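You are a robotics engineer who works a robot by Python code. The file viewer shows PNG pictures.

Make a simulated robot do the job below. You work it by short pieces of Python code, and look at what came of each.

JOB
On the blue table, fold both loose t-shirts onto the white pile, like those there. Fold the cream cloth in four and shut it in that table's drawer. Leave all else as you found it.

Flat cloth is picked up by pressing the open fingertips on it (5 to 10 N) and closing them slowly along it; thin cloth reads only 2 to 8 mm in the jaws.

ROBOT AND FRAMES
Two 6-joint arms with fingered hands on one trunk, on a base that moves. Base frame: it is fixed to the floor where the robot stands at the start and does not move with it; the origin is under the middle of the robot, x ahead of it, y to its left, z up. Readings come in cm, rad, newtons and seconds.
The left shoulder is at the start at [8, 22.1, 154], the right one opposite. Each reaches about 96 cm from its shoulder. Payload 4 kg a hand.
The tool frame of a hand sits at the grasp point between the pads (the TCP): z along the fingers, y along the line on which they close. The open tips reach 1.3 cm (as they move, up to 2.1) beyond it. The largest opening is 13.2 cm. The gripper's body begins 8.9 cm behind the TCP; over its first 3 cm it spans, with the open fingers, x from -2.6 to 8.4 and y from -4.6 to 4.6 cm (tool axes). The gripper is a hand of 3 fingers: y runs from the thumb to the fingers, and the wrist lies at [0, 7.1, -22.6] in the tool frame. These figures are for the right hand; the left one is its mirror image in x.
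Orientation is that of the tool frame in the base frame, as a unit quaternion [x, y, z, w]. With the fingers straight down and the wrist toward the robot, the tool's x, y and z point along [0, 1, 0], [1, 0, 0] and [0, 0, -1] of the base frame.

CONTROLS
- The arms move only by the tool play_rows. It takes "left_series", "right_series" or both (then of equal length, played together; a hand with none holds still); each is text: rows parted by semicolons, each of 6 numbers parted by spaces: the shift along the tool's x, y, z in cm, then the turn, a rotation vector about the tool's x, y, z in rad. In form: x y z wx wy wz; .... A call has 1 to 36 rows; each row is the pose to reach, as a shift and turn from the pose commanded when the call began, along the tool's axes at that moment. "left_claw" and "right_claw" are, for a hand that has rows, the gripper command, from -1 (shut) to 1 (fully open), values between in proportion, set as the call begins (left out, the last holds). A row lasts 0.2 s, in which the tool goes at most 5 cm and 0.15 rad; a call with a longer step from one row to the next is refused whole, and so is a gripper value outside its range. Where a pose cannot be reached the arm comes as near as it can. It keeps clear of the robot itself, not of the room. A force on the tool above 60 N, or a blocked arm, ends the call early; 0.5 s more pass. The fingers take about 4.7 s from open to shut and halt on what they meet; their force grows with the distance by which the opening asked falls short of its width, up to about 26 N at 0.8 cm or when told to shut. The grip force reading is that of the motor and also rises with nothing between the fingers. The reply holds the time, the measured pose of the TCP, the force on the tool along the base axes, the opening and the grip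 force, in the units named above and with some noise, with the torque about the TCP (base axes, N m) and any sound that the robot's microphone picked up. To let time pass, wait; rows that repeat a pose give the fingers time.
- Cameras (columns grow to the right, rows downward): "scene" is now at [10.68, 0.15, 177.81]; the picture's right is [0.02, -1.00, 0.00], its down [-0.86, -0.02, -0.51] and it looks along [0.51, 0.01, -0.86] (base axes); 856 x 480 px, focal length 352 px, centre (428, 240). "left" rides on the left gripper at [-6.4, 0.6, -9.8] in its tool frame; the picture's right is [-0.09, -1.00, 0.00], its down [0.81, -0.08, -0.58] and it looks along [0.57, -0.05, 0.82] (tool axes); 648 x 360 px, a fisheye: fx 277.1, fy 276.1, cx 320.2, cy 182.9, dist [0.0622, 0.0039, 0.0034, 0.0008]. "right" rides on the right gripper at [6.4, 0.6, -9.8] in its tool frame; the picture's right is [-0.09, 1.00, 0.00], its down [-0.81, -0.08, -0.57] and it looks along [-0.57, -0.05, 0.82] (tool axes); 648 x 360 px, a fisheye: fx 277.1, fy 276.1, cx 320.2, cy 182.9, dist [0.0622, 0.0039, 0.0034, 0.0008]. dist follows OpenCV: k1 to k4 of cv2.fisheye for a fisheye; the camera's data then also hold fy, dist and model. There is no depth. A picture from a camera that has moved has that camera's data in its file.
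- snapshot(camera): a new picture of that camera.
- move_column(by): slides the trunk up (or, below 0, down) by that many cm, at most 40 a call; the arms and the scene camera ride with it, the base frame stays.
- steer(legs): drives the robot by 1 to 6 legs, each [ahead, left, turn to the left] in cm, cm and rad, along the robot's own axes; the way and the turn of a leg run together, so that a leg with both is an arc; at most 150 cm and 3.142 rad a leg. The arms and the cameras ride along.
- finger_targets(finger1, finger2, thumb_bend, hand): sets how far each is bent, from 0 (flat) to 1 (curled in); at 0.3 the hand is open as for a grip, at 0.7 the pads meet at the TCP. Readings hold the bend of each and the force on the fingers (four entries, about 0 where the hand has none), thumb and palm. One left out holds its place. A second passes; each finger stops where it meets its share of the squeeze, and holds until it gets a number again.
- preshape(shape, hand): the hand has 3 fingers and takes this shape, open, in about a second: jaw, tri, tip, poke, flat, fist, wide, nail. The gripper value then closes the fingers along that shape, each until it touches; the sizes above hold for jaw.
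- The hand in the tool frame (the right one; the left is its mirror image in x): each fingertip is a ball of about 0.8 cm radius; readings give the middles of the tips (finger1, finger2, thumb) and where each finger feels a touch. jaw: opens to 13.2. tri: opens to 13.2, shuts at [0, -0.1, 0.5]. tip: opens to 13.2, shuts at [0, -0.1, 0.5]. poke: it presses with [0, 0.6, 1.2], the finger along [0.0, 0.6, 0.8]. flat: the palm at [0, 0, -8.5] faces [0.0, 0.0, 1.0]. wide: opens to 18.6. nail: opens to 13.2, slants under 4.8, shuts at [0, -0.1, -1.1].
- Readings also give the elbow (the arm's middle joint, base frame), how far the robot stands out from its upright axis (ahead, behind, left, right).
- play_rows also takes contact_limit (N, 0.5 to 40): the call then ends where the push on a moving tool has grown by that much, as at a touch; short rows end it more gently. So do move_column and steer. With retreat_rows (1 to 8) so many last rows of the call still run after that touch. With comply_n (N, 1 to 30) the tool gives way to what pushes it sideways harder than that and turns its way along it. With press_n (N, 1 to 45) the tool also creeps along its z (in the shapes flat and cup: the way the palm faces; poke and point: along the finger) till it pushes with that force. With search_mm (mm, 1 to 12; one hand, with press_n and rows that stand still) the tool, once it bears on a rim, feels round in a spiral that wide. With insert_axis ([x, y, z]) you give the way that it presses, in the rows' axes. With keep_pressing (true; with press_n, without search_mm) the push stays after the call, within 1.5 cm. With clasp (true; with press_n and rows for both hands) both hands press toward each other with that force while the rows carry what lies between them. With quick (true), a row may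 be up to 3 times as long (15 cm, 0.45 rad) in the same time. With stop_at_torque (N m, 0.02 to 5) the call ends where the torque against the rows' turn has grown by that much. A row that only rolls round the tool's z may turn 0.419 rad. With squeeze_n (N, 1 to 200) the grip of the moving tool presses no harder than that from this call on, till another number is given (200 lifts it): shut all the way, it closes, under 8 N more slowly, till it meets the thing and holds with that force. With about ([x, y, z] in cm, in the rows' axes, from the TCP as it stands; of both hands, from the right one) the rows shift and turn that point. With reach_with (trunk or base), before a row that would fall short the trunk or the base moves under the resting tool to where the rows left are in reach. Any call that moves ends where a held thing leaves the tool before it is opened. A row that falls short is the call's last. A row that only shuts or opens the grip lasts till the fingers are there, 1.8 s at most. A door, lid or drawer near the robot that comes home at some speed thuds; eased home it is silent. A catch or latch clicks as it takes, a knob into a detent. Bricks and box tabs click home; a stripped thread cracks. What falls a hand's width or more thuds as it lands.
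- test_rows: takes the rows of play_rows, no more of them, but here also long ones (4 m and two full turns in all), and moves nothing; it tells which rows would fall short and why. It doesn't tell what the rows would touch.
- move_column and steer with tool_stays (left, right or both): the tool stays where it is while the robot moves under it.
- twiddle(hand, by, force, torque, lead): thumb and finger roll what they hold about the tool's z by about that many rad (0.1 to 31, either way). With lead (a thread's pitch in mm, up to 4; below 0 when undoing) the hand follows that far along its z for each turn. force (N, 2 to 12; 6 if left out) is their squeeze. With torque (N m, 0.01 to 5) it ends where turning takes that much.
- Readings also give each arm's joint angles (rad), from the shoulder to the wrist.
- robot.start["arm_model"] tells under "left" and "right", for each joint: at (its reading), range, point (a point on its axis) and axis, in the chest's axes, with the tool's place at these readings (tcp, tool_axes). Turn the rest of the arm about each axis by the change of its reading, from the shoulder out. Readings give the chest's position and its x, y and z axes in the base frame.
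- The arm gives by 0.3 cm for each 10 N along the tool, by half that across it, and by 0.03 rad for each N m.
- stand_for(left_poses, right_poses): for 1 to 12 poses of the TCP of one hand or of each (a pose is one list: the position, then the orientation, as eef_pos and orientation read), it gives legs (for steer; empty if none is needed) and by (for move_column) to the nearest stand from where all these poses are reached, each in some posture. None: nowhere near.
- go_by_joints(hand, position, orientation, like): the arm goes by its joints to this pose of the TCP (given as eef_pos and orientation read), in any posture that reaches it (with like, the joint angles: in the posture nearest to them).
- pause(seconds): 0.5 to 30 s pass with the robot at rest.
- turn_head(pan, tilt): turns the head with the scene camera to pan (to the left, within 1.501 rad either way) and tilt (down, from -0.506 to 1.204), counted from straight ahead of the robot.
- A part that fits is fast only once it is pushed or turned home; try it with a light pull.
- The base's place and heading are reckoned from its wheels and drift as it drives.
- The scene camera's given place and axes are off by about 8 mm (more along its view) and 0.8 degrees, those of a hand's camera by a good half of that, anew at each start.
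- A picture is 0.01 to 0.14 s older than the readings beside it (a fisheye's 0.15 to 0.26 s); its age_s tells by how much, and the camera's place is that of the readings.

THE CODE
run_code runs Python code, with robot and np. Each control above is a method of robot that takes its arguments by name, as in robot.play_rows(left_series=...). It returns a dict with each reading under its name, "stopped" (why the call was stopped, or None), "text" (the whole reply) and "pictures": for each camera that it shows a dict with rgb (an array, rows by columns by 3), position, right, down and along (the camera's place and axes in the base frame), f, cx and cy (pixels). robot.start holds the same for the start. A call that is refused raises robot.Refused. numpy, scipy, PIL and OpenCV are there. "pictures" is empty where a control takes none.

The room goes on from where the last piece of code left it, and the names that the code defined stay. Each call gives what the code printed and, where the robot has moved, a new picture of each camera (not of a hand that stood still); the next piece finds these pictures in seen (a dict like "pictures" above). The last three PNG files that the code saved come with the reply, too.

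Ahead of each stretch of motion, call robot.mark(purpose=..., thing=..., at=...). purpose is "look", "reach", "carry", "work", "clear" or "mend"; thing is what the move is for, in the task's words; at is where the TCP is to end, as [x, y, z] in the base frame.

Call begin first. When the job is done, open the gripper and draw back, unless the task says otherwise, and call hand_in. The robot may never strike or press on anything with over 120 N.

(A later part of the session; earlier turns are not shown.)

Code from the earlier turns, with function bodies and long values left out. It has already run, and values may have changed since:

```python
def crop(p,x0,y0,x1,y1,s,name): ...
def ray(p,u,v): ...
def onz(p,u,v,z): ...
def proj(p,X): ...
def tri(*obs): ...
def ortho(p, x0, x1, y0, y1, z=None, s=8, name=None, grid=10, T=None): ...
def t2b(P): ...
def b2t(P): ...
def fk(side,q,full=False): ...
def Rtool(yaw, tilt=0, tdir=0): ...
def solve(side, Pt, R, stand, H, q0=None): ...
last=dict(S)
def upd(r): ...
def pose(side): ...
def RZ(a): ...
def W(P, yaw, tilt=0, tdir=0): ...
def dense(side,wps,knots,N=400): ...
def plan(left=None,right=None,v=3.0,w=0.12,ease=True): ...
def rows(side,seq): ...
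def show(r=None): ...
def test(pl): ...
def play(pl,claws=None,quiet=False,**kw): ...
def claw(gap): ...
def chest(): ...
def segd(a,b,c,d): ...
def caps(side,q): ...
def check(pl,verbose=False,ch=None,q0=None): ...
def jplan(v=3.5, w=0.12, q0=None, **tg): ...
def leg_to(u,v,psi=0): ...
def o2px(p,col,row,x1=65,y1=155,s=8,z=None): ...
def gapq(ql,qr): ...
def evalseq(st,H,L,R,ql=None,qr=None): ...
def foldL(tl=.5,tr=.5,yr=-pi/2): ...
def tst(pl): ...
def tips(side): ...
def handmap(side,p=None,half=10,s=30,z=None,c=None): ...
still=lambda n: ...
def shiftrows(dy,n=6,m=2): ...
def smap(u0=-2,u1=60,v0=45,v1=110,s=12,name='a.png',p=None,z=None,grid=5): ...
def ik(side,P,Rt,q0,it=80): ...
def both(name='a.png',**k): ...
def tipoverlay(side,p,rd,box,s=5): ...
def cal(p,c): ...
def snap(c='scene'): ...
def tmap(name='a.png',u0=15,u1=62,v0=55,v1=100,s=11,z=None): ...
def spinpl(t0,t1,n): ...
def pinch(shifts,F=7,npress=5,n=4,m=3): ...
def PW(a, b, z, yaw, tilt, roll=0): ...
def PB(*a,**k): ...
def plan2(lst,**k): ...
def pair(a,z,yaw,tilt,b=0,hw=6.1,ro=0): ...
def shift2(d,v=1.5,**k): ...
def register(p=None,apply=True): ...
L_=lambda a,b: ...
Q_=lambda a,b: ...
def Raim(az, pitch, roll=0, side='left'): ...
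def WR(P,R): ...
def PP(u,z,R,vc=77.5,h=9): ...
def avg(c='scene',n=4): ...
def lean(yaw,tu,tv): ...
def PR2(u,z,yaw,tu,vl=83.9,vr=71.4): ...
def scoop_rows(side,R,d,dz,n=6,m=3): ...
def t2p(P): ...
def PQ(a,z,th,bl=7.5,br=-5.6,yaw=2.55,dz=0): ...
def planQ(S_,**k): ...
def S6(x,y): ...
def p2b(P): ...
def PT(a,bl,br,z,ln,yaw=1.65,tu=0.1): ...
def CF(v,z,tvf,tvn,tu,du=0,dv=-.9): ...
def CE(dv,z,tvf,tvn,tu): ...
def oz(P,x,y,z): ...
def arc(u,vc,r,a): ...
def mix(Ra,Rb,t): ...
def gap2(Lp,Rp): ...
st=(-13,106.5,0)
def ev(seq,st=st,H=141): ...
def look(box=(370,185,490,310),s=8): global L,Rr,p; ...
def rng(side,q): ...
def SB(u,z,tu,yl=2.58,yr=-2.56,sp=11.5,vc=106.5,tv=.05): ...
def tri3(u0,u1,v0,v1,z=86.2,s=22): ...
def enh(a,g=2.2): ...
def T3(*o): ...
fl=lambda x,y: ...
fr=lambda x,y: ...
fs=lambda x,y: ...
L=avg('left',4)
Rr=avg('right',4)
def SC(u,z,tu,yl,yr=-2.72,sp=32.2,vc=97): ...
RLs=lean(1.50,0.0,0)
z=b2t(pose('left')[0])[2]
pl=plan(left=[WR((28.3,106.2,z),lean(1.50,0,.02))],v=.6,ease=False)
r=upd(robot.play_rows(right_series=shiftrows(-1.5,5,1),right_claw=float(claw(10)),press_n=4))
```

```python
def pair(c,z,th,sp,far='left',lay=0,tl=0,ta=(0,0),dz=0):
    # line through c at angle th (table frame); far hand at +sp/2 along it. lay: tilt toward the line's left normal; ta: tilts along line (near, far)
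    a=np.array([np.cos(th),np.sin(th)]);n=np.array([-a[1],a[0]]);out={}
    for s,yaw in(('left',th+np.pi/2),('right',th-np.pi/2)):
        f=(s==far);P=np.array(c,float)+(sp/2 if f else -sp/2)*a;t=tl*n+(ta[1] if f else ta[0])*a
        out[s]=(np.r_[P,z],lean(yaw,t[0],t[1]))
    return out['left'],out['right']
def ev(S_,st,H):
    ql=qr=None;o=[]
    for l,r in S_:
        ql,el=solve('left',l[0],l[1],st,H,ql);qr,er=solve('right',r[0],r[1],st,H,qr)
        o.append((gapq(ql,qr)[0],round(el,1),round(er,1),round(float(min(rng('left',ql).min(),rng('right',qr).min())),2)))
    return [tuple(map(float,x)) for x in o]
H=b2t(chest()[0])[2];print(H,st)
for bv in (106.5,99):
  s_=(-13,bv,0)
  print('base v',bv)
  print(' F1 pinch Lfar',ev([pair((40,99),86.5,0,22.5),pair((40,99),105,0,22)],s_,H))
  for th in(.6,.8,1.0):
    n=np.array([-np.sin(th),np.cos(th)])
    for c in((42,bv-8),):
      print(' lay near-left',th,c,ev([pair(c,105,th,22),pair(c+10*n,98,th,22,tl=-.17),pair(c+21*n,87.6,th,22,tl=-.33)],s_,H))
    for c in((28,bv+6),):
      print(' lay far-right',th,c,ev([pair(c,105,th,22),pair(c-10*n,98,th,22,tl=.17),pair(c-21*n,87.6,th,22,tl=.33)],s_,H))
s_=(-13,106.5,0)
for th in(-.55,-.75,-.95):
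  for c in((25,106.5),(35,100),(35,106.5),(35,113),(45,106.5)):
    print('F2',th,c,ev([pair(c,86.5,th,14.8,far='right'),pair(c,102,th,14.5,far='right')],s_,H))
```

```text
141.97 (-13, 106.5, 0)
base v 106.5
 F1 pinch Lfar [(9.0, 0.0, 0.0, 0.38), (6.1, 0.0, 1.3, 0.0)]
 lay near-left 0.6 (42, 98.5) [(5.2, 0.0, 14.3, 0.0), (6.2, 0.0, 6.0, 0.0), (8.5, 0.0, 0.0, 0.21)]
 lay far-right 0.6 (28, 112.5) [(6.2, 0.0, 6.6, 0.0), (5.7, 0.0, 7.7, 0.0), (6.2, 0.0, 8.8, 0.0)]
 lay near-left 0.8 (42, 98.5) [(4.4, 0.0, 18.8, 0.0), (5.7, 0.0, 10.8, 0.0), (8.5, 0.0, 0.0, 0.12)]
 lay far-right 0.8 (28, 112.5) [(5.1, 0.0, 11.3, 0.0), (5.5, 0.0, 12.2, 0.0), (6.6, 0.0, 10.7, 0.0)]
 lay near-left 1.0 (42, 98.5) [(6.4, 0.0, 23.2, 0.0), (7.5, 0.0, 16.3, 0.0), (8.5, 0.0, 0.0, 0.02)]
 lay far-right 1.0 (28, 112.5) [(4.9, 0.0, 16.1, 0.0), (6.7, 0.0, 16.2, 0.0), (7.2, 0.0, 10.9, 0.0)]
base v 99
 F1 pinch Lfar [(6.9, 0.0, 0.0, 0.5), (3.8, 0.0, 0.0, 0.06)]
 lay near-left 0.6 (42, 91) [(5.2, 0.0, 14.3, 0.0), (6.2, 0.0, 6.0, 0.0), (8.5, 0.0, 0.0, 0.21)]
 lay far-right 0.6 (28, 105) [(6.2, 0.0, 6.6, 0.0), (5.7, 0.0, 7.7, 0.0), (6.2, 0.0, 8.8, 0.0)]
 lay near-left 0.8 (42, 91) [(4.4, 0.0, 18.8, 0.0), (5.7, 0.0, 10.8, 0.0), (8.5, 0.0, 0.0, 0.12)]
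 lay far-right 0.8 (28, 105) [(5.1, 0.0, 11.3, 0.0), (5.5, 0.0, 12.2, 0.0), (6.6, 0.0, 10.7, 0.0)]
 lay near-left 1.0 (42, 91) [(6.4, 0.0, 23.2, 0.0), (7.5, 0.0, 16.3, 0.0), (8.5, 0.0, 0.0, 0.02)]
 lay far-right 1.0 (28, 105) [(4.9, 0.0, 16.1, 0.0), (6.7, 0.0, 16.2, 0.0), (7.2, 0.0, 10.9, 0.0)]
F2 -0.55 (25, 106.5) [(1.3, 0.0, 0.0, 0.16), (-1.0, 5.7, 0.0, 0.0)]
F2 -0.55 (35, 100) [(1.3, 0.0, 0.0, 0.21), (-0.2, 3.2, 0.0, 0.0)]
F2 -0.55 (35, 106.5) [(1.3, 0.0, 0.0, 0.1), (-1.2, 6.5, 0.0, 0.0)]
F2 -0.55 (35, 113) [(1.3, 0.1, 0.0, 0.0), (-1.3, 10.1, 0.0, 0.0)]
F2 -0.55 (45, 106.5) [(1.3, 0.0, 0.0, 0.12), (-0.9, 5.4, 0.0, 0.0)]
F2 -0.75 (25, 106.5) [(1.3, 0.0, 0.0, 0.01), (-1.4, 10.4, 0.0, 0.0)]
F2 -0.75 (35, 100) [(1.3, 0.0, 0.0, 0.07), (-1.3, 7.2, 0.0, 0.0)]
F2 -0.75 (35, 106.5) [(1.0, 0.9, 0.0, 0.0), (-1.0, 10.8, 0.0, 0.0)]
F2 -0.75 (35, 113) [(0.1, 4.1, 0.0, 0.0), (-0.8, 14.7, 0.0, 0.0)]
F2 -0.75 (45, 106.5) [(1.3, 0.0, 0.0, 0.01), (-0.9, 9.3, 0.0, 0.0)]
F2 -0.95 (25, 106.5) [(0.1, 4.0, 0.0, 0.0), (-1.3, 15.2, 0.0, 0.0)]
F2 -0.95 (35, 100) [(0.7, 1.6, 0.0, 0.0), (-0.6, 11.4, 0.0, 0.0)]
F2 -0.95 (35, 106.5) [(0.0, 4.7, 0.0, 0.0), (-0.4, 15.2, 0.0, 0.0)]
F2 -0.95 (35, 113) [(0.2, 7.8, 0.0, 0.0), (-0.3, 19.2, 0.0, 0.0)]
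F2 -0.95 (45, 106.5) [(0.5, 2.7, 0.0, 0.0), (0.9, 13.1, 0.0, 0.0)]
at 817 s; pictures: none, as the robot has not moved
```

```python
print({k:last[k] for k in last if 'stand' in k or 'axis' in k})
s_=(-13,106.5,0)
for Hh in(146,152,158):
  for th in(-.6,-.8,-.95):
    print(Hh,th,[ (c,ev([pair(c,86.5,th,15,far='right')],s_,Hh)[0]) for c in((22,100),(30,94),(30,100),(30,106.5),(38,100))])
print('cross')
for th in(0,.15,.3,.45):
    print(th,[ (c,ev([pair(c,87.6,th,22,far='right',tl=-.3)],s_,142)[0]) for c in((30,115),(36,120),(30,128))])
p=avg('scene',2)
ortho(p,-40,160,120,300,z=0,s=4,T=t2b,grid=20,name='b.png')
```

```text
{'stands out': [74.0, 29.0, 32.0, 31.0]}
146 -0.6 [((22, 100), (1.5, 0.0, 0.0, 0.36)), ((30, 94), (1.5, 0.0, 0.0, 0.37)), ((30, 100), (1.5, 0.0, 0.0, 0.28)), ((30, 106.5), (1.5, 0.0, 0.0, 0.17)), ((38, 100), (1.5, 0.0, 0.0, 0.26))]
146 -0.8 [((22, 100), (1.5, 0.0, 0.0, 0.2)), ((30, 94), (1.5, 0.0, 0.0, 0.23)), ((30, 100), (1.5, 0.0, 0.0, 0.14)), ((30, 106.5), (1.5, 0.0, 0.0, 0.03)), ((38, 100), (1.5, 0.0, 0.0, 0.13))]
146 -0.95 [((22, 100), (1.5, 0.0, 0.0, 0.09)), ((30, 94), (1.5, 0.0, 0.0, 0.13)), ((30, 100), (1.5, 0.0, 0.0, 0.04)), ((30, 106.5), (0.9, 1.8, 0.0, 0.0)), ((38, 100), (1.5, 0.0, 0.0, 0.04))]
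152 -0.6 [((22, 100), (1.5, 0.0, 0.0, 0.5)), ((30, 94), (1.5, 0.0, 0.0, 0.51)), ((30, 100), (1.5, 0.0, 0.0, 0.42)), ((30, 106.5), (1.5, 0.0, 0.0, 0.31)), ((38, 100), (1.5, 0.0, 0.0, 0.4))]
152 -0.8 [((22, 100), (1.5, 0.0, 0.0, 0.34)), ((30, 94), (1.5, 0.0, 0.0, 0.37)), ((30, 100), (1.5, 0.0, 0.0, 0.28)), ((30, 106.5), (1.5, 0.0, 0.0, 0.18)), ((38, 100), (1.5, 0.0, 0.0, 0.28))]
152 -0.95 [((22, 100), (1.5, 0.0, 0.0, 0.23)), ((30, 94), (1.5, 0.0, 0.0, 0.27)), ((30, 100), (1.5, 0.0, 0.0, 0.18)), ((30, 106.5), (1.5, 0.0, 0.0, 0.09)), ((38, 100), (1.5, 0.0, 0.0, 0.2))]
158 -0.6 [((22, 100), (1.5, 0.0, 0.0, 0.63)), ((30, 94), (1.5, 0.0, 0.0, 0.66)), ((30, 100), (1.6, 0.0, 0.0, 0.56)), ((30, 106.5), (1.5, 0.0, 0.0, 0.45)), ((38, 100), (1.5, 0.0, 0.0, 0.56))]
158 -0.8 [((22, 100), (1.5, 0.0, 0.0, 0.48)), ((30, 94), (1.5, 0.0, 0.0, 0.52)), ((30, 100), (1.5, 0.0, 0.0, 0.43)), ((30, 106.5), (1.5, 0.0, 0.0, 0.33)), ((38, 100), (1.6, 0.0, 0.0, 0.45))]
158 -0.95 [((22, 100), (1.5, 0.0, 0.0, 0.37)), ((30, 94), (1.5, 0.0, 0.0, 0.44)), ((30, 100), (1.5, 0.0, 0.0, 0.34)), ((30, 106.5), (1.5, 0.0, 0.0, 0.25)), ((38, 100), (1.5, 0.0, 0.0, 0.39))]
cross
0 [((30, 115), (8.5, 0.0, 0.0, 0.36)), ((36, 120), (8.5, 0.0, 0.0, 0.2)), ((30, 128), (7.7, 1.9, 0.0, 0.0))]
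0.15 [((30, 115), (8.4, 0.0, 0.0, 0.44)), ((36, 120), (8.5, 0.0, 0.0, 0.38)), ((30, 128), (8.5, 0.0, 0.0, 0.09))]
0.3 [((30, 115), (6.7, 0.0, 0.0, 0.42)), ((36, 120), (8.5, 0.0, 0.0, 0.39)), ((30, 128), (10.1, 0.0, 3.8, 0.27))]
0.45 [((30, 115), (4.8, 0.0, 0.0, 0.41)), ((36, 120), (9.4, 0.0, 2.0, 0.33)), ((30, 128), (12.1, 0.0, 7.7, 0.33))]
at 817 s; pictures: b.png
```

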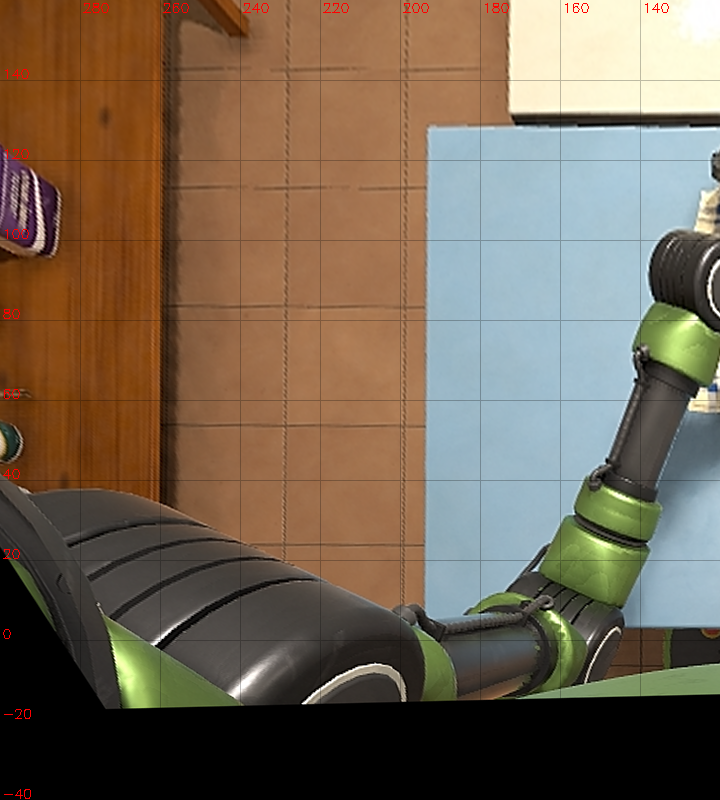

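```python
s_=(-13,106.5,0)
for Hh in(152,158,164):
  for th in(-1.1,-1.25,-1.4):
    print(Hh,th,[ (c,ev([pair(c,86.5,th,15,far='right')],s_,Hh)[0]) for c in((25,94),(33,94),(25,86),(33,86),(30,78))])
LAY=[(0,105,0),(2.5,103.9,-.06),(6,102,-.1),(10.5,98,-.17),(15,93.3,-.24),(18.8,89.2,-.3),(21.2,87.6,-.33)]
for Hh in(142,148):
 for th in(.3,.45,.6):
  n=np.array([-np.sin(th),np.cos(th)])
  for c in((40,99),(42,93),(36,93)):
    print(Hh,th,c,ev([pair(c+d*n,z,th,22,far='right',tl=t,ta=(.03,.11)) for d,z,t in LAY[::2]],s_,Hh))
```

```text
152 -1.1 [((25, 94), (1.5, 0.0, 0.0, 0.2)), ((33, 94), (1.5, 0.0, 0.0, 0.2)), ((25, 86), (1.5, 0.0, 0.0, 0.32)), ((33, 86), (1.5, 0.0, 0.0, 0.34)), ((30, 78), (1.5, 0.0, 0.0, 0.51))]
152 -1.25 [((25, 94), (1.5, 0.0, 0.0, 0.12)), ((33, 94), (1.5, 0.0, 0.0, 0.13)), ((25, 86), (1.5, 0.0, 0.0, 0.24)), ((33, 86), (1.5, 0.0, 0.0, 0.29)), ((30, 78), (1.5, 0.0, 0.0, 0.42))]
152 -1.4 [((25, 94), (1.5, 0.0, 0.0, 0.04)), ((33, 94), (1.5, 0.0, 0.0, 0.05)), ((25, 86), (1.5, 0.0, 0.0, 0.17)), ((33, 86), (1.5, 0.0, 0.0, 0.26)), ((30, 78), (0.1, 6.1, 0.0, 0.33))]
158 -1.1 [((25, 94), (1.5, 0.0, 0.0, 0.36)), ((33, 94), (1.6, 0.0, 0.0, 0.38)), ((25, 86), (1.5, 0.0, 0.0, 0.49)), ((33, 86), (1.5, 0.0, 0.0, 0.33)), ((30, 78), (-1.0, 14.0, 0.0, 0.33))]
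158 -1.25 [((25, 94), (1.5, 0.0, 0.0, 0.28)), ((33, 94), (1.5, 0.0, 0.0, 0.34)), ((25, 86), (1.5, 0.0, 0.0, 0.42)), ((33, 86), (-0.1, 7.6, 0.0, 0.33)), ((30, 78), (-0.7, 17.9, 0.0, 0.33))]
158 -1.4 [((25, 94), (1.6, 0.0, 0.0, 0.08)), ((33, 94), (1.5, 0.0, 0.0, 0.09)), ((25, 86), (1.5, 0.0, 0.0, 0.38)), ((33, 86), (1.4, 13.0, 0.0, 0.33)), ((30, 78), (2.0, 21.5, 0.0, 0.33))]
164 -1.1 [((25, 94), (1.5, 0.0, 0.0, 0.55)), ((33, 94), (-0.3, 8.2, 0.0, 0.33)), ((25, 86), (0.6, 1.8, 0.0, 0.33)), ((33, 86), (-0.6, 20.8, 0.0, 0.33)), ((30, 78), (-0.5, 27.5, 0.0, 0.33))]
164 -1.25 [((25, 94), (1.6, 0.0, 0.0, 0.47)), ((33, 94), (1.4, 13.0, 0.0, 0.33)), ((25, 86), (-0.7, 8.1, 0.0, 0.33)), ((33, 86), (2.7, 23.9, 0.0, 0.33)), ((30, 78), (3.0, 29.9, 0.0, 0.33))]
164 -1.4 [((25, 94), (1.6, 0.0, 0.0, 0.14)), ((33, 94), (3.8, 17.1, 0.0, 0.15)), ((25, 86), (0.8, 12.9, 0.0, 0.33)), ((33, 86), (6.0, 26.8, 0.0, 0.33)), ((30, 78), (6.6, 32.4, 0.0, 0.33))]
142 0.3 (40, 99) [(-3.8, 0.0, 0.0, 0.06), (-1.4, 0.0, 0.0, 0.15), (3.8, 0.0, 0.0, 0.36), (7.3, 0.0, 0.0, 0.48)]
142 0.3 (42, 93) [(-5.7, 0.0, 0.0, 0.01), (-3.4, 0.0, 0.0, 0.1), (1.7, 0.0, 0.0, 0.36), (5.5, 0.0, 0.0, 0.53)]
142 0.3 (36, 93) [(-6.5, 0.0, 1.9, 0.0), (-3.8, 0.0, 0.0, 0.03), (1.9, 0.0, 0.0, 0.3), (5.5, 0.0, 0.0, 0.42)]
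142 0.45 (40, 99) [(-6.0, 0.0, 0.2, 0.0), (-3.7, 0.0, 0.0, 0.08), (1.4, 0.0, 0.0, 0.32), (5.2, 0.0, 0.0, 0.4)]
142 0.45 (42, 93) [(-7.7, 0.0, 1.8, 0.0), (-5.8, 0.0, 0.0, 0.02), (-0.8, 0.0, 0.0, 0.28), (3.2, 0.0, 0.0, 0.47)]
142 0.45 (36, 93) [(-8.4, 0.0, 3.9, 0.0), (-6.2, 0.0, 1.1, 0.0), (-0.5, 0.0, 0.0, 0.23), (3.4, 0.0, 0.0, 0.38)]
142 0.6 (40, 99) [(-7.9, 0.0, 2.2, 0.0), (-6.2, 0.0, 0.0, 0.01), (-1.2, 0.0, 0.0, 0.26), (2.8, 0.0, 0.0, 0.37)]
142 0.6 (42, 93) [(-7.7, 0.1, 4.0, 0.0), (-8.0, 0.0, 1.7, 0.0), (-3.6, 0.0, 0.0, 0.14), (0.8, 0.0, 0.0, 0.37)]
142 0.6 (36, 93) [(-7.5, 1.8, 6.1, 0.0), (-7.9, 1.6, 3.4, 0.0), (-2.9, 0.6, 0.0, 0.0), (1.3, 0.0, 0.0, 0.08)]
148 0.3 (40, 99) [(-2.8, 0.0, 0.0, 0.16), (-0.0, 0.0, 0.0, 0.28), (5.2, 0.0, 0.0, 0.52), (7.6, 0.0, 0.0, 0.56)]
148 0.3 (42, 93) [(-5.0, 0.0, 0.0, 0.11), (-2.4, 0.0, 0.0, 0.22), (3.3, 0.0, 0.0, 0.51), (7.6, 0.0, 0.0, 0.71)]
148 0.3 (36, 93) [(-5.3, 0.0, 0.0, 0.04), (-2.4, 0.0, 0.0, 0.16), (3.2, 0.0, 0.0, 0.45), (7.0, 0.0, 0.0, 0.6)]
148 0.45 (40, 99) [(-5.4, 0.0, 0.0, 0.1), (-2.7, 0.0, 0.0, 0.2), (3.0, 0.0, 0.0, 0.48), (7.2, 0.0, 0.0, 0.59)]
148 0.45 (42, 93) [(-7.6, 0.0, 0.0, 0.04), (-5.0, 0.0, 0.0, 0.14), (1.0, 0.0, 0.0, 0.42), (5.4, 0.0, 0.0, 0.65)]
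148 0.45 (36, 93) [(-7.5, 0.0, 0.9, 0.0), (-4.8, 0.0, 0.0, 0.08), (1.0, 0.0, 0.0, 0.37), (5.2, 0.0, 0.0, 0.56)]
148 0.6 (40, 99) [(-7.9, 0.0, 0.0, 0.03), (-5.4, 0.0, 0.0, 0.1), (0.7, 0.0, 0.0, 0.36), (5.1, 0.0, 0.0, 0.55)]
148 0.6 (42, 93) [(-8.9, 0.0, 0.9, 0.0), (-7.6, 0.0, 0.0, 0.04), (-1.4, 0.0, 0.0, 0.19), (3.1, 0.0, 0.0, 0.5)]
148 0.6 (36, 93) [(-8.2, 1.8, 3.0, 0.0), (-7.2, 1.5, 0.0, 0.0), (-1.4, 0.3, 0.0, 0.0), (3.2, 0.0, 0.0, 0.15)]
at 817 s; pictures: none, as the robot has not moved
```

```python
RL1=lean(1.58,0,-.01);RR1=lean(-1.56,.01,-.03)
robot.mark(purpose='reach',thing='cream cloth',at=list(map(float,t2b(np.array([51,99.5,90])))))
pl=plan(left=[WR((28.3,106.2,88.6),RL1)],right=[WR((52,107.1,88.8),RR1)],v=.7,ease=False)
play(pl,quiet=True)
pl=plan(left=[WR((28.6,103,90.3),RL1),WR((28.9,99.8,90),RL1)],right=[WR((51.5,103.5,90.5),RR1),WR((51,99.5,90),RR1)],v=2.2)
check(pl)
play(pl,claws=dict(left=claw(4.2),right=claw(4.2)))
look(box=(360,180,560,330),s=6); tri3(22,60,76,124,z=85.6,s=12)
```

```text
left rows 6 maxerr 0.01@4 margins [1.3  1.14 0.66 2.24 0.47 0.78] qend [-0.57  0.08  0.    1.83  0.58 -1.48  2.22] maxdq 0.04
right rows 6 maxerr 0.01@4 margins [1.6  1.56 1.01 2.2  0.41 1.18] qend [-0.15  0.52  0.    1.2   0.66 -1.59  1.77] maxdq 0.06
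arm gap min 3.6@5
t 820.1 stopped: None
  left T [28.87 99.8  89.97] yaw 1.58 z [-0.   -0.01 -1.  ] F [0.3, 0.3, 0.5] gap 4.18 gf 0.1 ff [0.1, 0.0, 0.1, 0.1, 0.0, 0.0]
  right T [51.05 99.45 90.  ] yaw -1.56 z [ 0.01 -0.03 -1.  ] F [0.1, 0.4, -1.4] gap 4.25 gf 0.0 ff [0.2, 0.0, 0.0, 0.1, 0.0, 0.1]
  | left joints allow a turn about the tool's z of: [0.873, -0.698] | right joints allow a turn about the tool's z of: [1.222, -0.873] | stops so far: 1
at 820 s; pictures: scene, right, left, a.png, c.png, b.png
```

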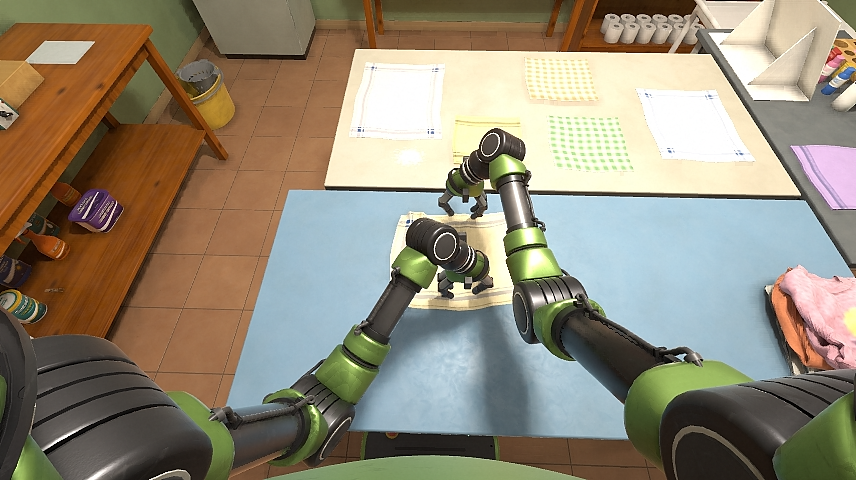

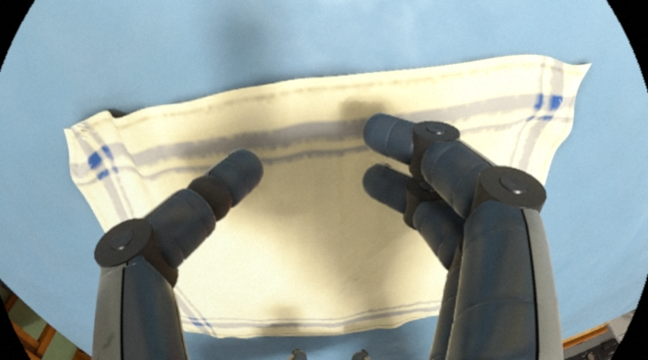

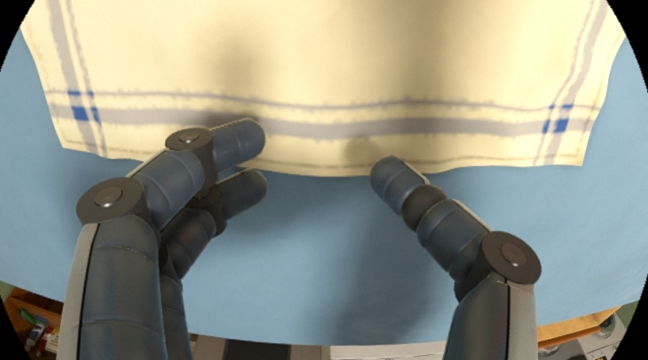

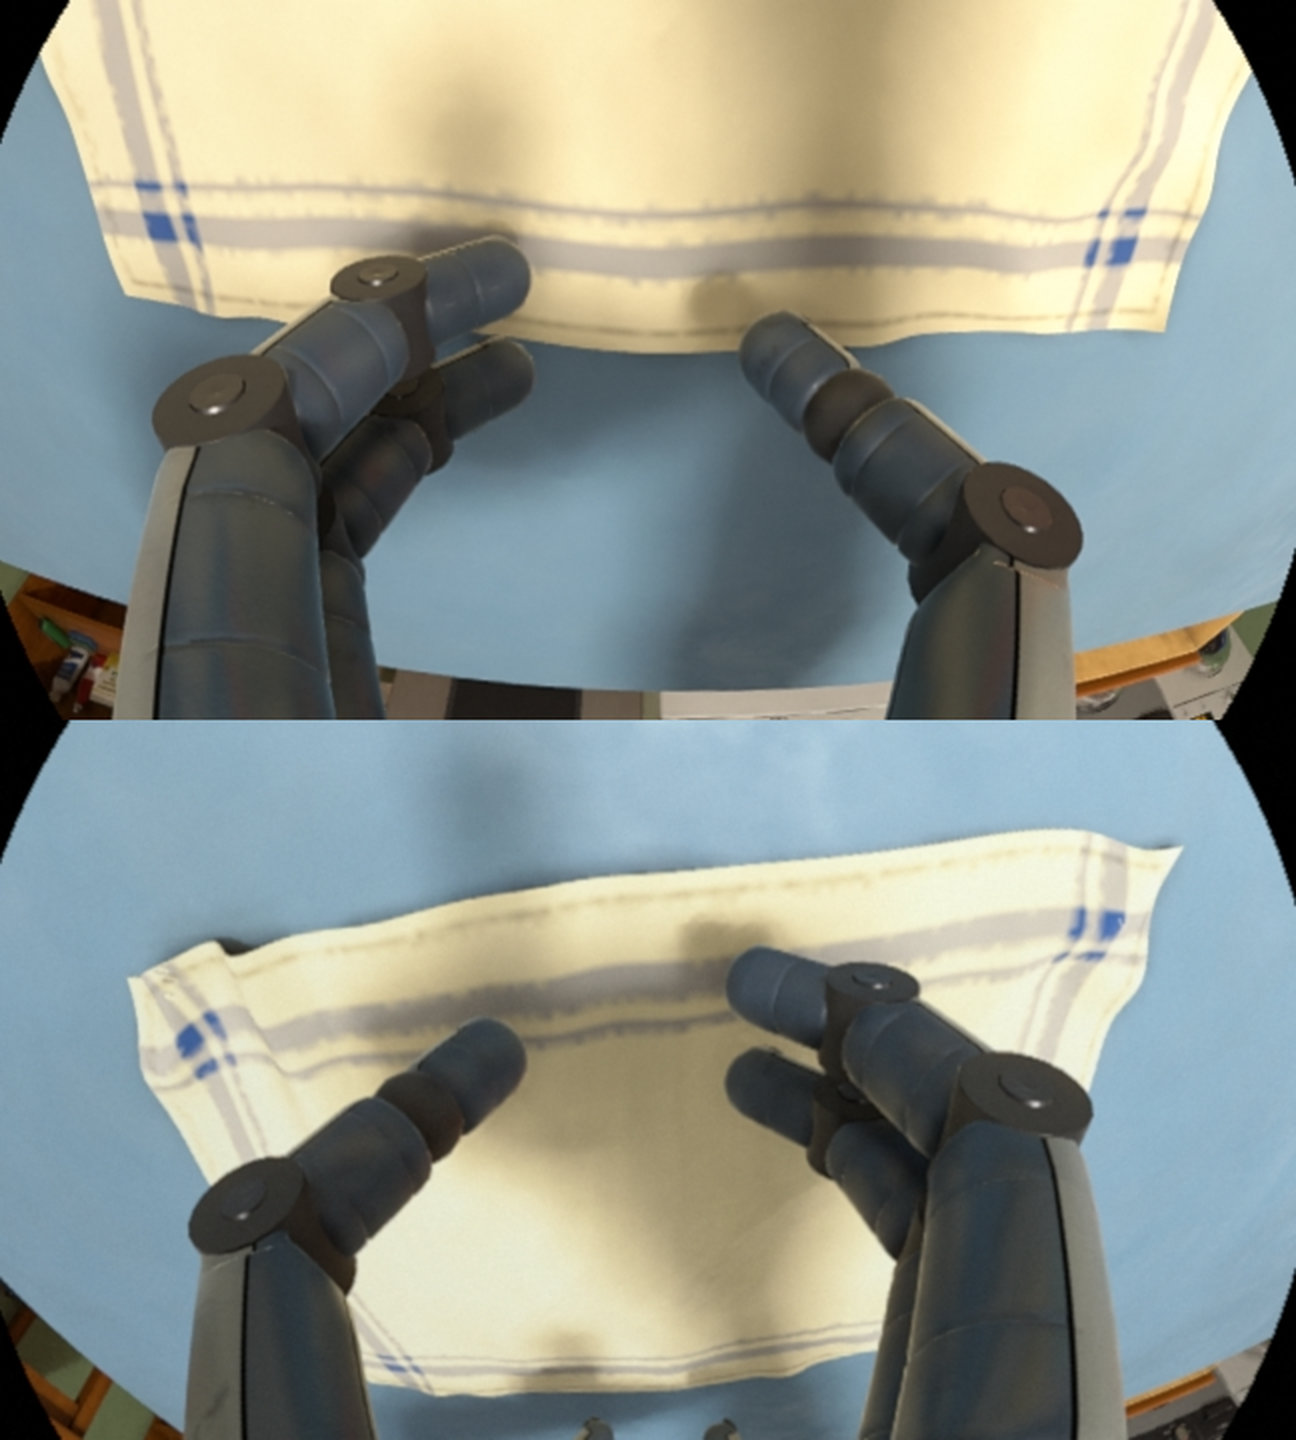

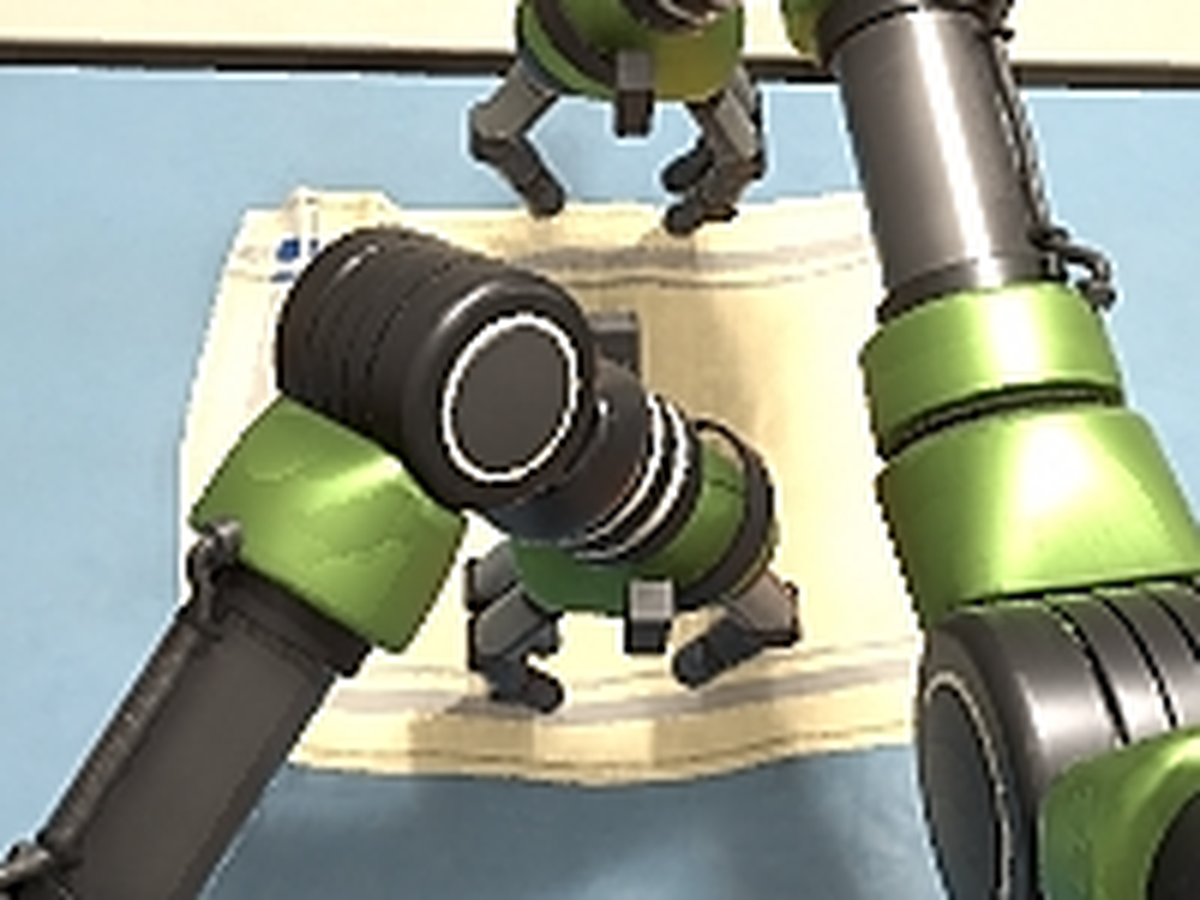

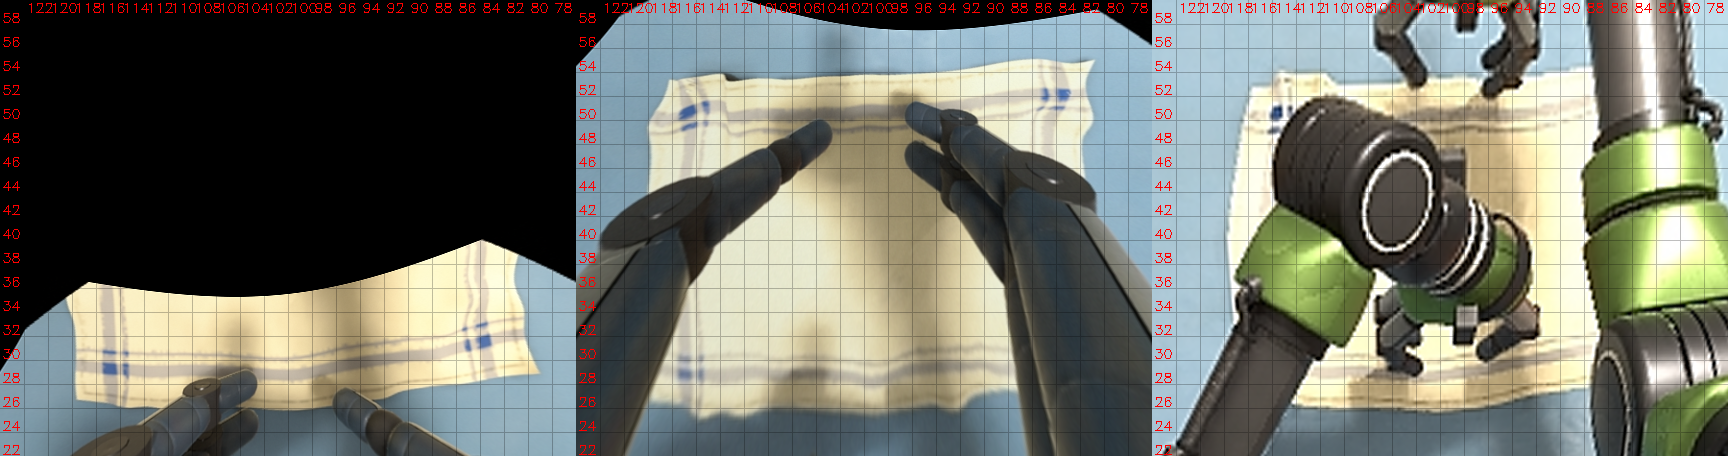

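```python
for nm,P,pts in(('L',L,dict(sqL=(159,227),sqR=(1120,250),cL=(126,295),cR=(1165,331),e1=(560,348),e2=(640,353),e3=(740,350),st=(640,262))),
                ('R',Rr,dict(sqL=(190,1042-720),sqR=(1110,925-720),cL=(129,977-720),cR=(1183,847-720),e1=(520,890-720),e2=(620,877-720),e3=(740,867-720),st=(620,985-720)))):
    for k,(x,y) in pts.items(): print(nm,k,oz(P,x/2,y/2,85.5),oz(P,x/2,y/2,86.2))
```

```text
L sqL [ 29.2 115.   85.5] [ 29.5 114.2  86.2]
L sqR [31.5 83.6 85.5] [31.7 84.4 86.2]
L cL [ 26.6 117.7  85.5] [ 27.  116.8  86.2]
L cR [28.9 78.8 85.5] [29.2 79.8 86.2]
L e1 [ 25.7 101.7  85.5] [ 26.1 101.6  86.2]
L e2 [25.7 99.2 85.5] [26.2 99.3 86.2]
L e3 [26.1 96.2 85.5] [26.6 96.4 86.2]
L st [28.7 99.5 85.5] [29.  99.6 86.2]
R sqL [ 50.5 114.7  85.5] [ 50.8 114.   86.2]
R sqR [52.  83.3 85.5] [52.3 84.  86.2]
R cL [ 53.3 116.2  85.5] [ 53.5 115.4  86.2]
R cR [54.9 80.6 85.5] [55.  81.5 86.2]
R e1 [ 53.6 101.9  85.5] [ 53.8 101.8  86.2]
R e2 [53.7 99.3 85.5] [53.8 99.2 86.2]
R e3 [53.7 96.1 85.5] [53.9 96.3 86.2]
R st [50.6 99.6 85.5] [50.9 99.5 86.2]
at 820 s; pictures: none, as the robot has not moved
```

```python
RL1=lean(1.60,0,-.01);RR1=lean(-1.55,.01,-.03)
robot.mark(purpose='reach',thing='cream cloth',at=list(map(float,t2b(np.array([51.1,99.2,86.6])))))
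pl=plan(left=[WR((28.45,99.3,86.8),RL1)],right=[WR((51.1,99.2,86.8),RR1)],v=1.3)
play(pl)
robot.mark(purpose='work',thing='cream cloth',at=list(map(float,t2b(np.array([51.1,99.2,86.5])))))
pinch(dict(left=0,right=0),F=8,npress=5,n=7,m=3)
look(box=(360,180,560,330),s=5)
```

```text
t 821.5 stopped: None
  left T [28.48 99.28 86.83] yaw 1.60 z [-0.   -0.01 -1.  ] F [0.3, -0.1, 0.8] gap 4.18 gf 0.1 ff [0.0, 0.1, 0.0, 0.0, 0.1, 0.0]
  right T [51.08 99.22 86.8 ] yaw -1.55 z [ 0.01 -0.03 -1.  ] F [0.2, 0.2, -0.3] gap 4.25 gf 0.1 ff [0.0, 0.0, 0.1, 0.0, 0.1, 0.0]
  | left joints allow a turn about the tool's z of: [1.047, -0.698] | right joints allow a turn about the tool's z of: [1.222, -1.396] | stops so far: 1
pressed [('left', 86.49, [0.6, 1.2, 8.6]), ('right', 86.46, [-2.2, -0.8, 9.1])]
t 827.2 stopped: None
  left T [28.56 99.18 86.55] yaw 1.60 z [ 0.   -0.02 -1.  ] F [2.2, 0.2, 8.5] gap 0.0 gf 26.2 ff [0.0, 0.1, 0.0, 0.1, 2.6, 0.0]
  right T [51.19 99.2  86.5 ] yaw -1.55 z [ 0.01 -0.03 -1.  ] F [-1.5, -0.4, 7.4] gap 0.0 gf 25.9 ff [0.0, 0.0, 0.0, 0.0, 0.0, 0.0]
  | left_mean force: [2.25, -0.29, 7.31] | left_touch: [-, -, [0.09, -0.68, 1.57]] | right_mean force: [-0.52, -0.09, 7.93] | left joints allow a turn about the tool's z of: [1.047, -0.698] | right joints allow a turn about the tool's z of: [1.222, -1.222] | stops so far: 1
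at 827 s; pictures: scene, right, left, a.png, c.png
```

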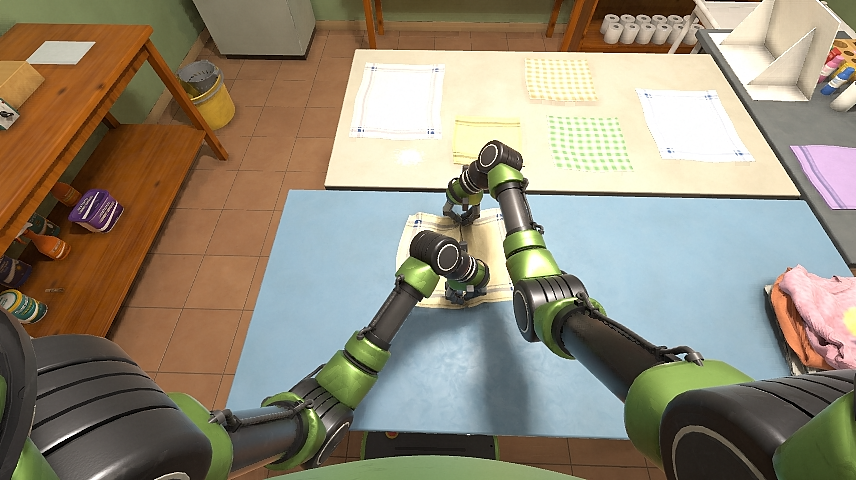

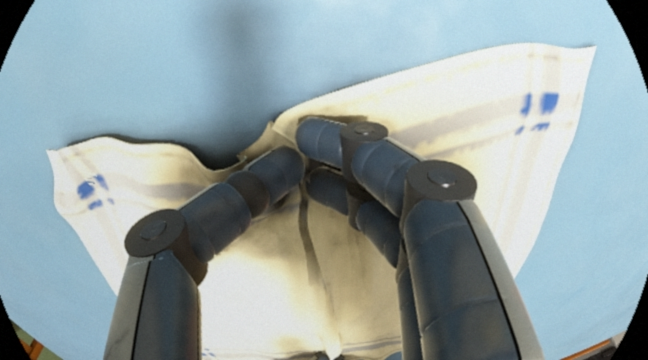

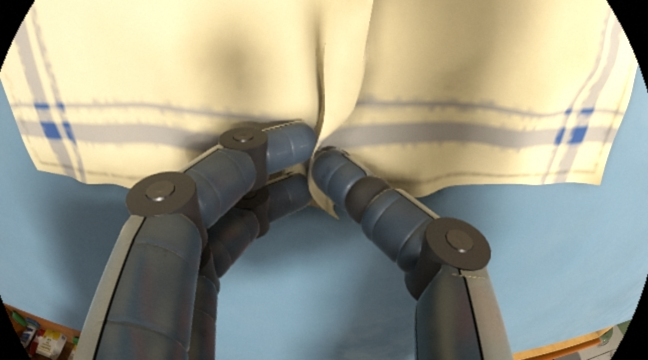

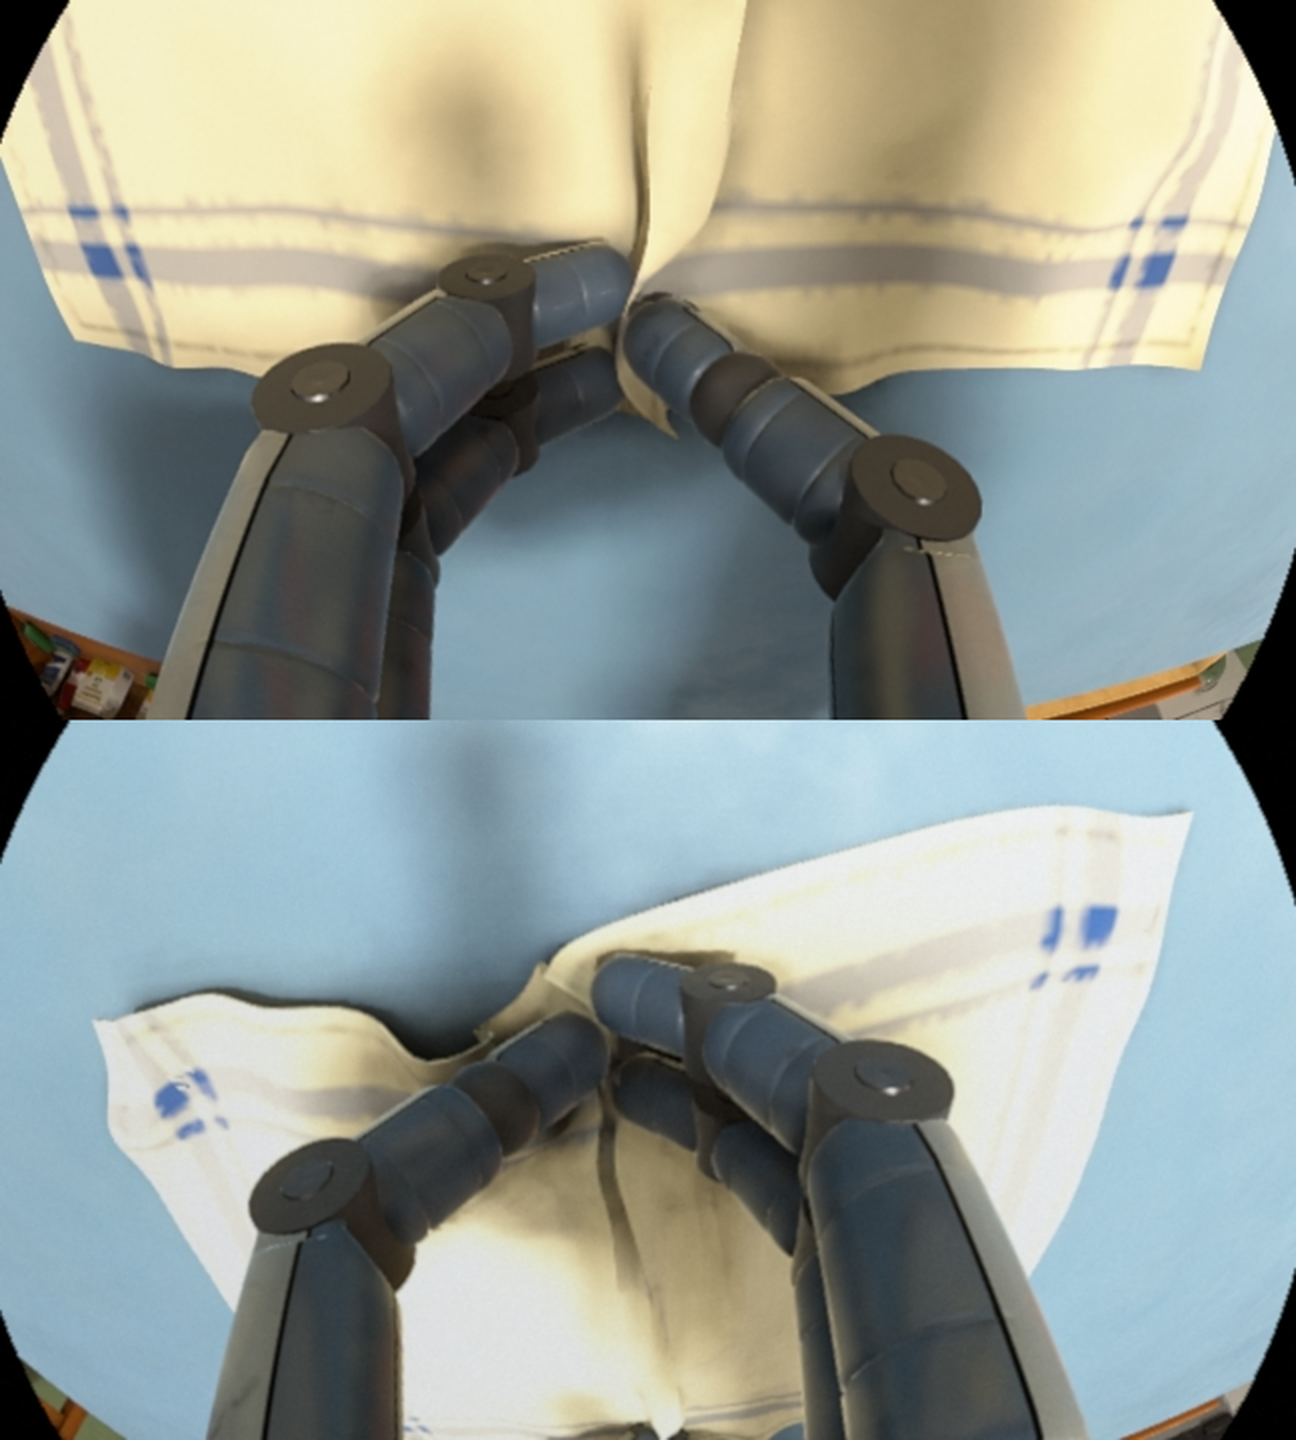

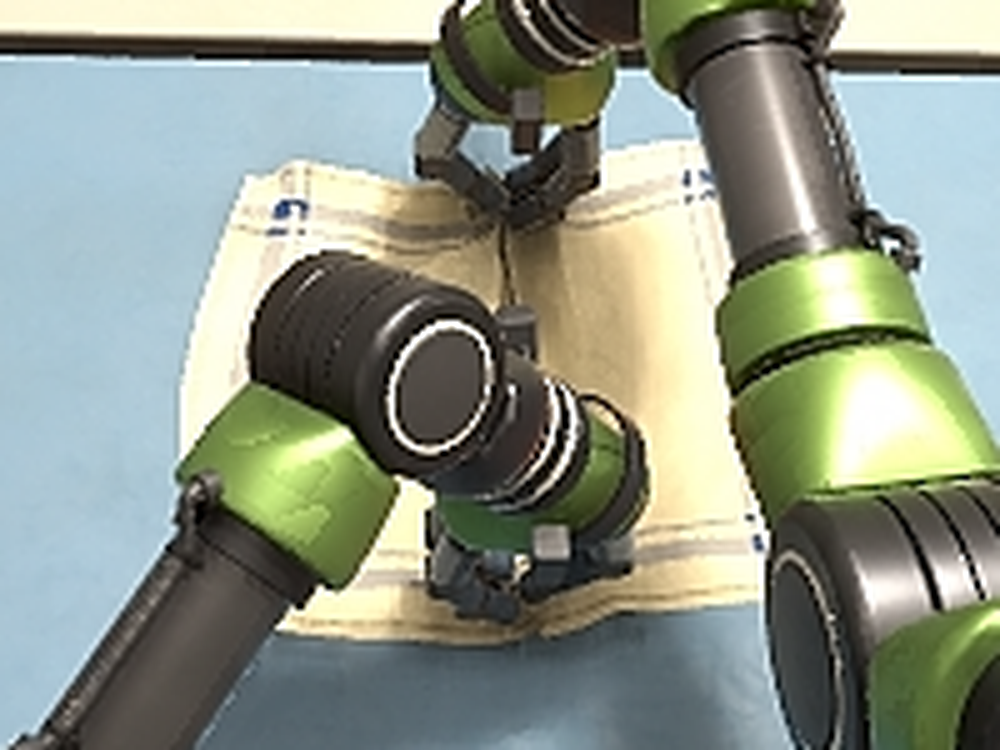

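```python
print(oz(L,103/2,262/2,85.5),oz(L,1155/2,270/2,85.5),oz(Rr,172/2,380/2,86.2),oz(Rr,1098/2,203/2,85.6))
uc=38.3;sp=22.15;v0=103.5
def F1(v,z,tv,tul=.03,tur=.10,uc=uc,sp=sp,tvl=None):
    return (WR((uc-sp/2,v,z),lean(1.58,tul,tv if tvl is None else tvl)),WR((uc+sp/2,v,z),lean(-1.56,tur,tv)))
up=[F1(99.3,89,-.02,0,.02,uc=39.85,sp=22.3),F1(100,96,-.01,.02,.06,uc=39.5,tvl=-.03),F1(102.5,103,0,uc=38.6,tvl=-.05),F1(v0,105,0,tvl=-.05)]
lay=[F1(v0+d,z,t,tur=.12,tvl=min(t,-.05)) for d,z,t in LAY[1:]]
pl=planQ(up+lay,v=2.0);check(pl);tst(pl)
pl=planQ(up,v=1.8)
robot.mark(purpose='work',thing='cream cloth',at=list(map(float,up[-1][1][0])))
play(pl)
look(box=(360,150,560,330),s=5)
```

```text
[ 29.1 113.2  85.5] [32.  85.3 85.5] [ 50.9 111.6  86.2] [53.5 87.4 85.6]
left rows 26 maxerr 0.01@0 margins [1.28 1.01 0.32 1.81 0.11 0.59] qend [ 0.3  -0.13  0.    1.88  1.06 -1.9   1.56] maxdq 0.07
right rows 26 maxerr 6.41@25 margins [1.2  1.15 0.33 2.18 0.2  0.92] qend [-0.66  1.02  0.    0.36  0.28 -0.96  2.06] maxdq 0.22
arm gap min 2.7@9
['right hand would fall short: row 26 (row 26: the arm is stretched; short by 0.7 cm and 0.0 rad; the last pose is in reach with the trunk moved by -5.0 cm; with reach_with the robot looks for a place from which the rows are in reach)']
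t 830.3 stopped: None
  left T [ 27.28 103.46 104.57] yaw 1.59 z [ 0.03 -0.04 -1.  ] F [3.4, 0.7, 0.5] gap 0.0 gf 25.9 ff [0.0, 0.0, 0.1, 0.1, 0.1, 0.1]
  right T [ 49.27 103.54 104.58] yaw -1.56 z [ 0.09 -0.   -1.  ] F [-2.7, -0.6, -1.6] gap 0.0 gf 25.2 ff [0.0, 0.1, 0.0, 0.0, 0.0, 0.1]
  | left joints allow a turn about the tool's z of: [0.349, -0.698] | right joints allow a turn about the tool's z of: [0.873, -0.349] | stops so far: 1
at 834 s; pictures: scene, right, left, a.png, c.png
```

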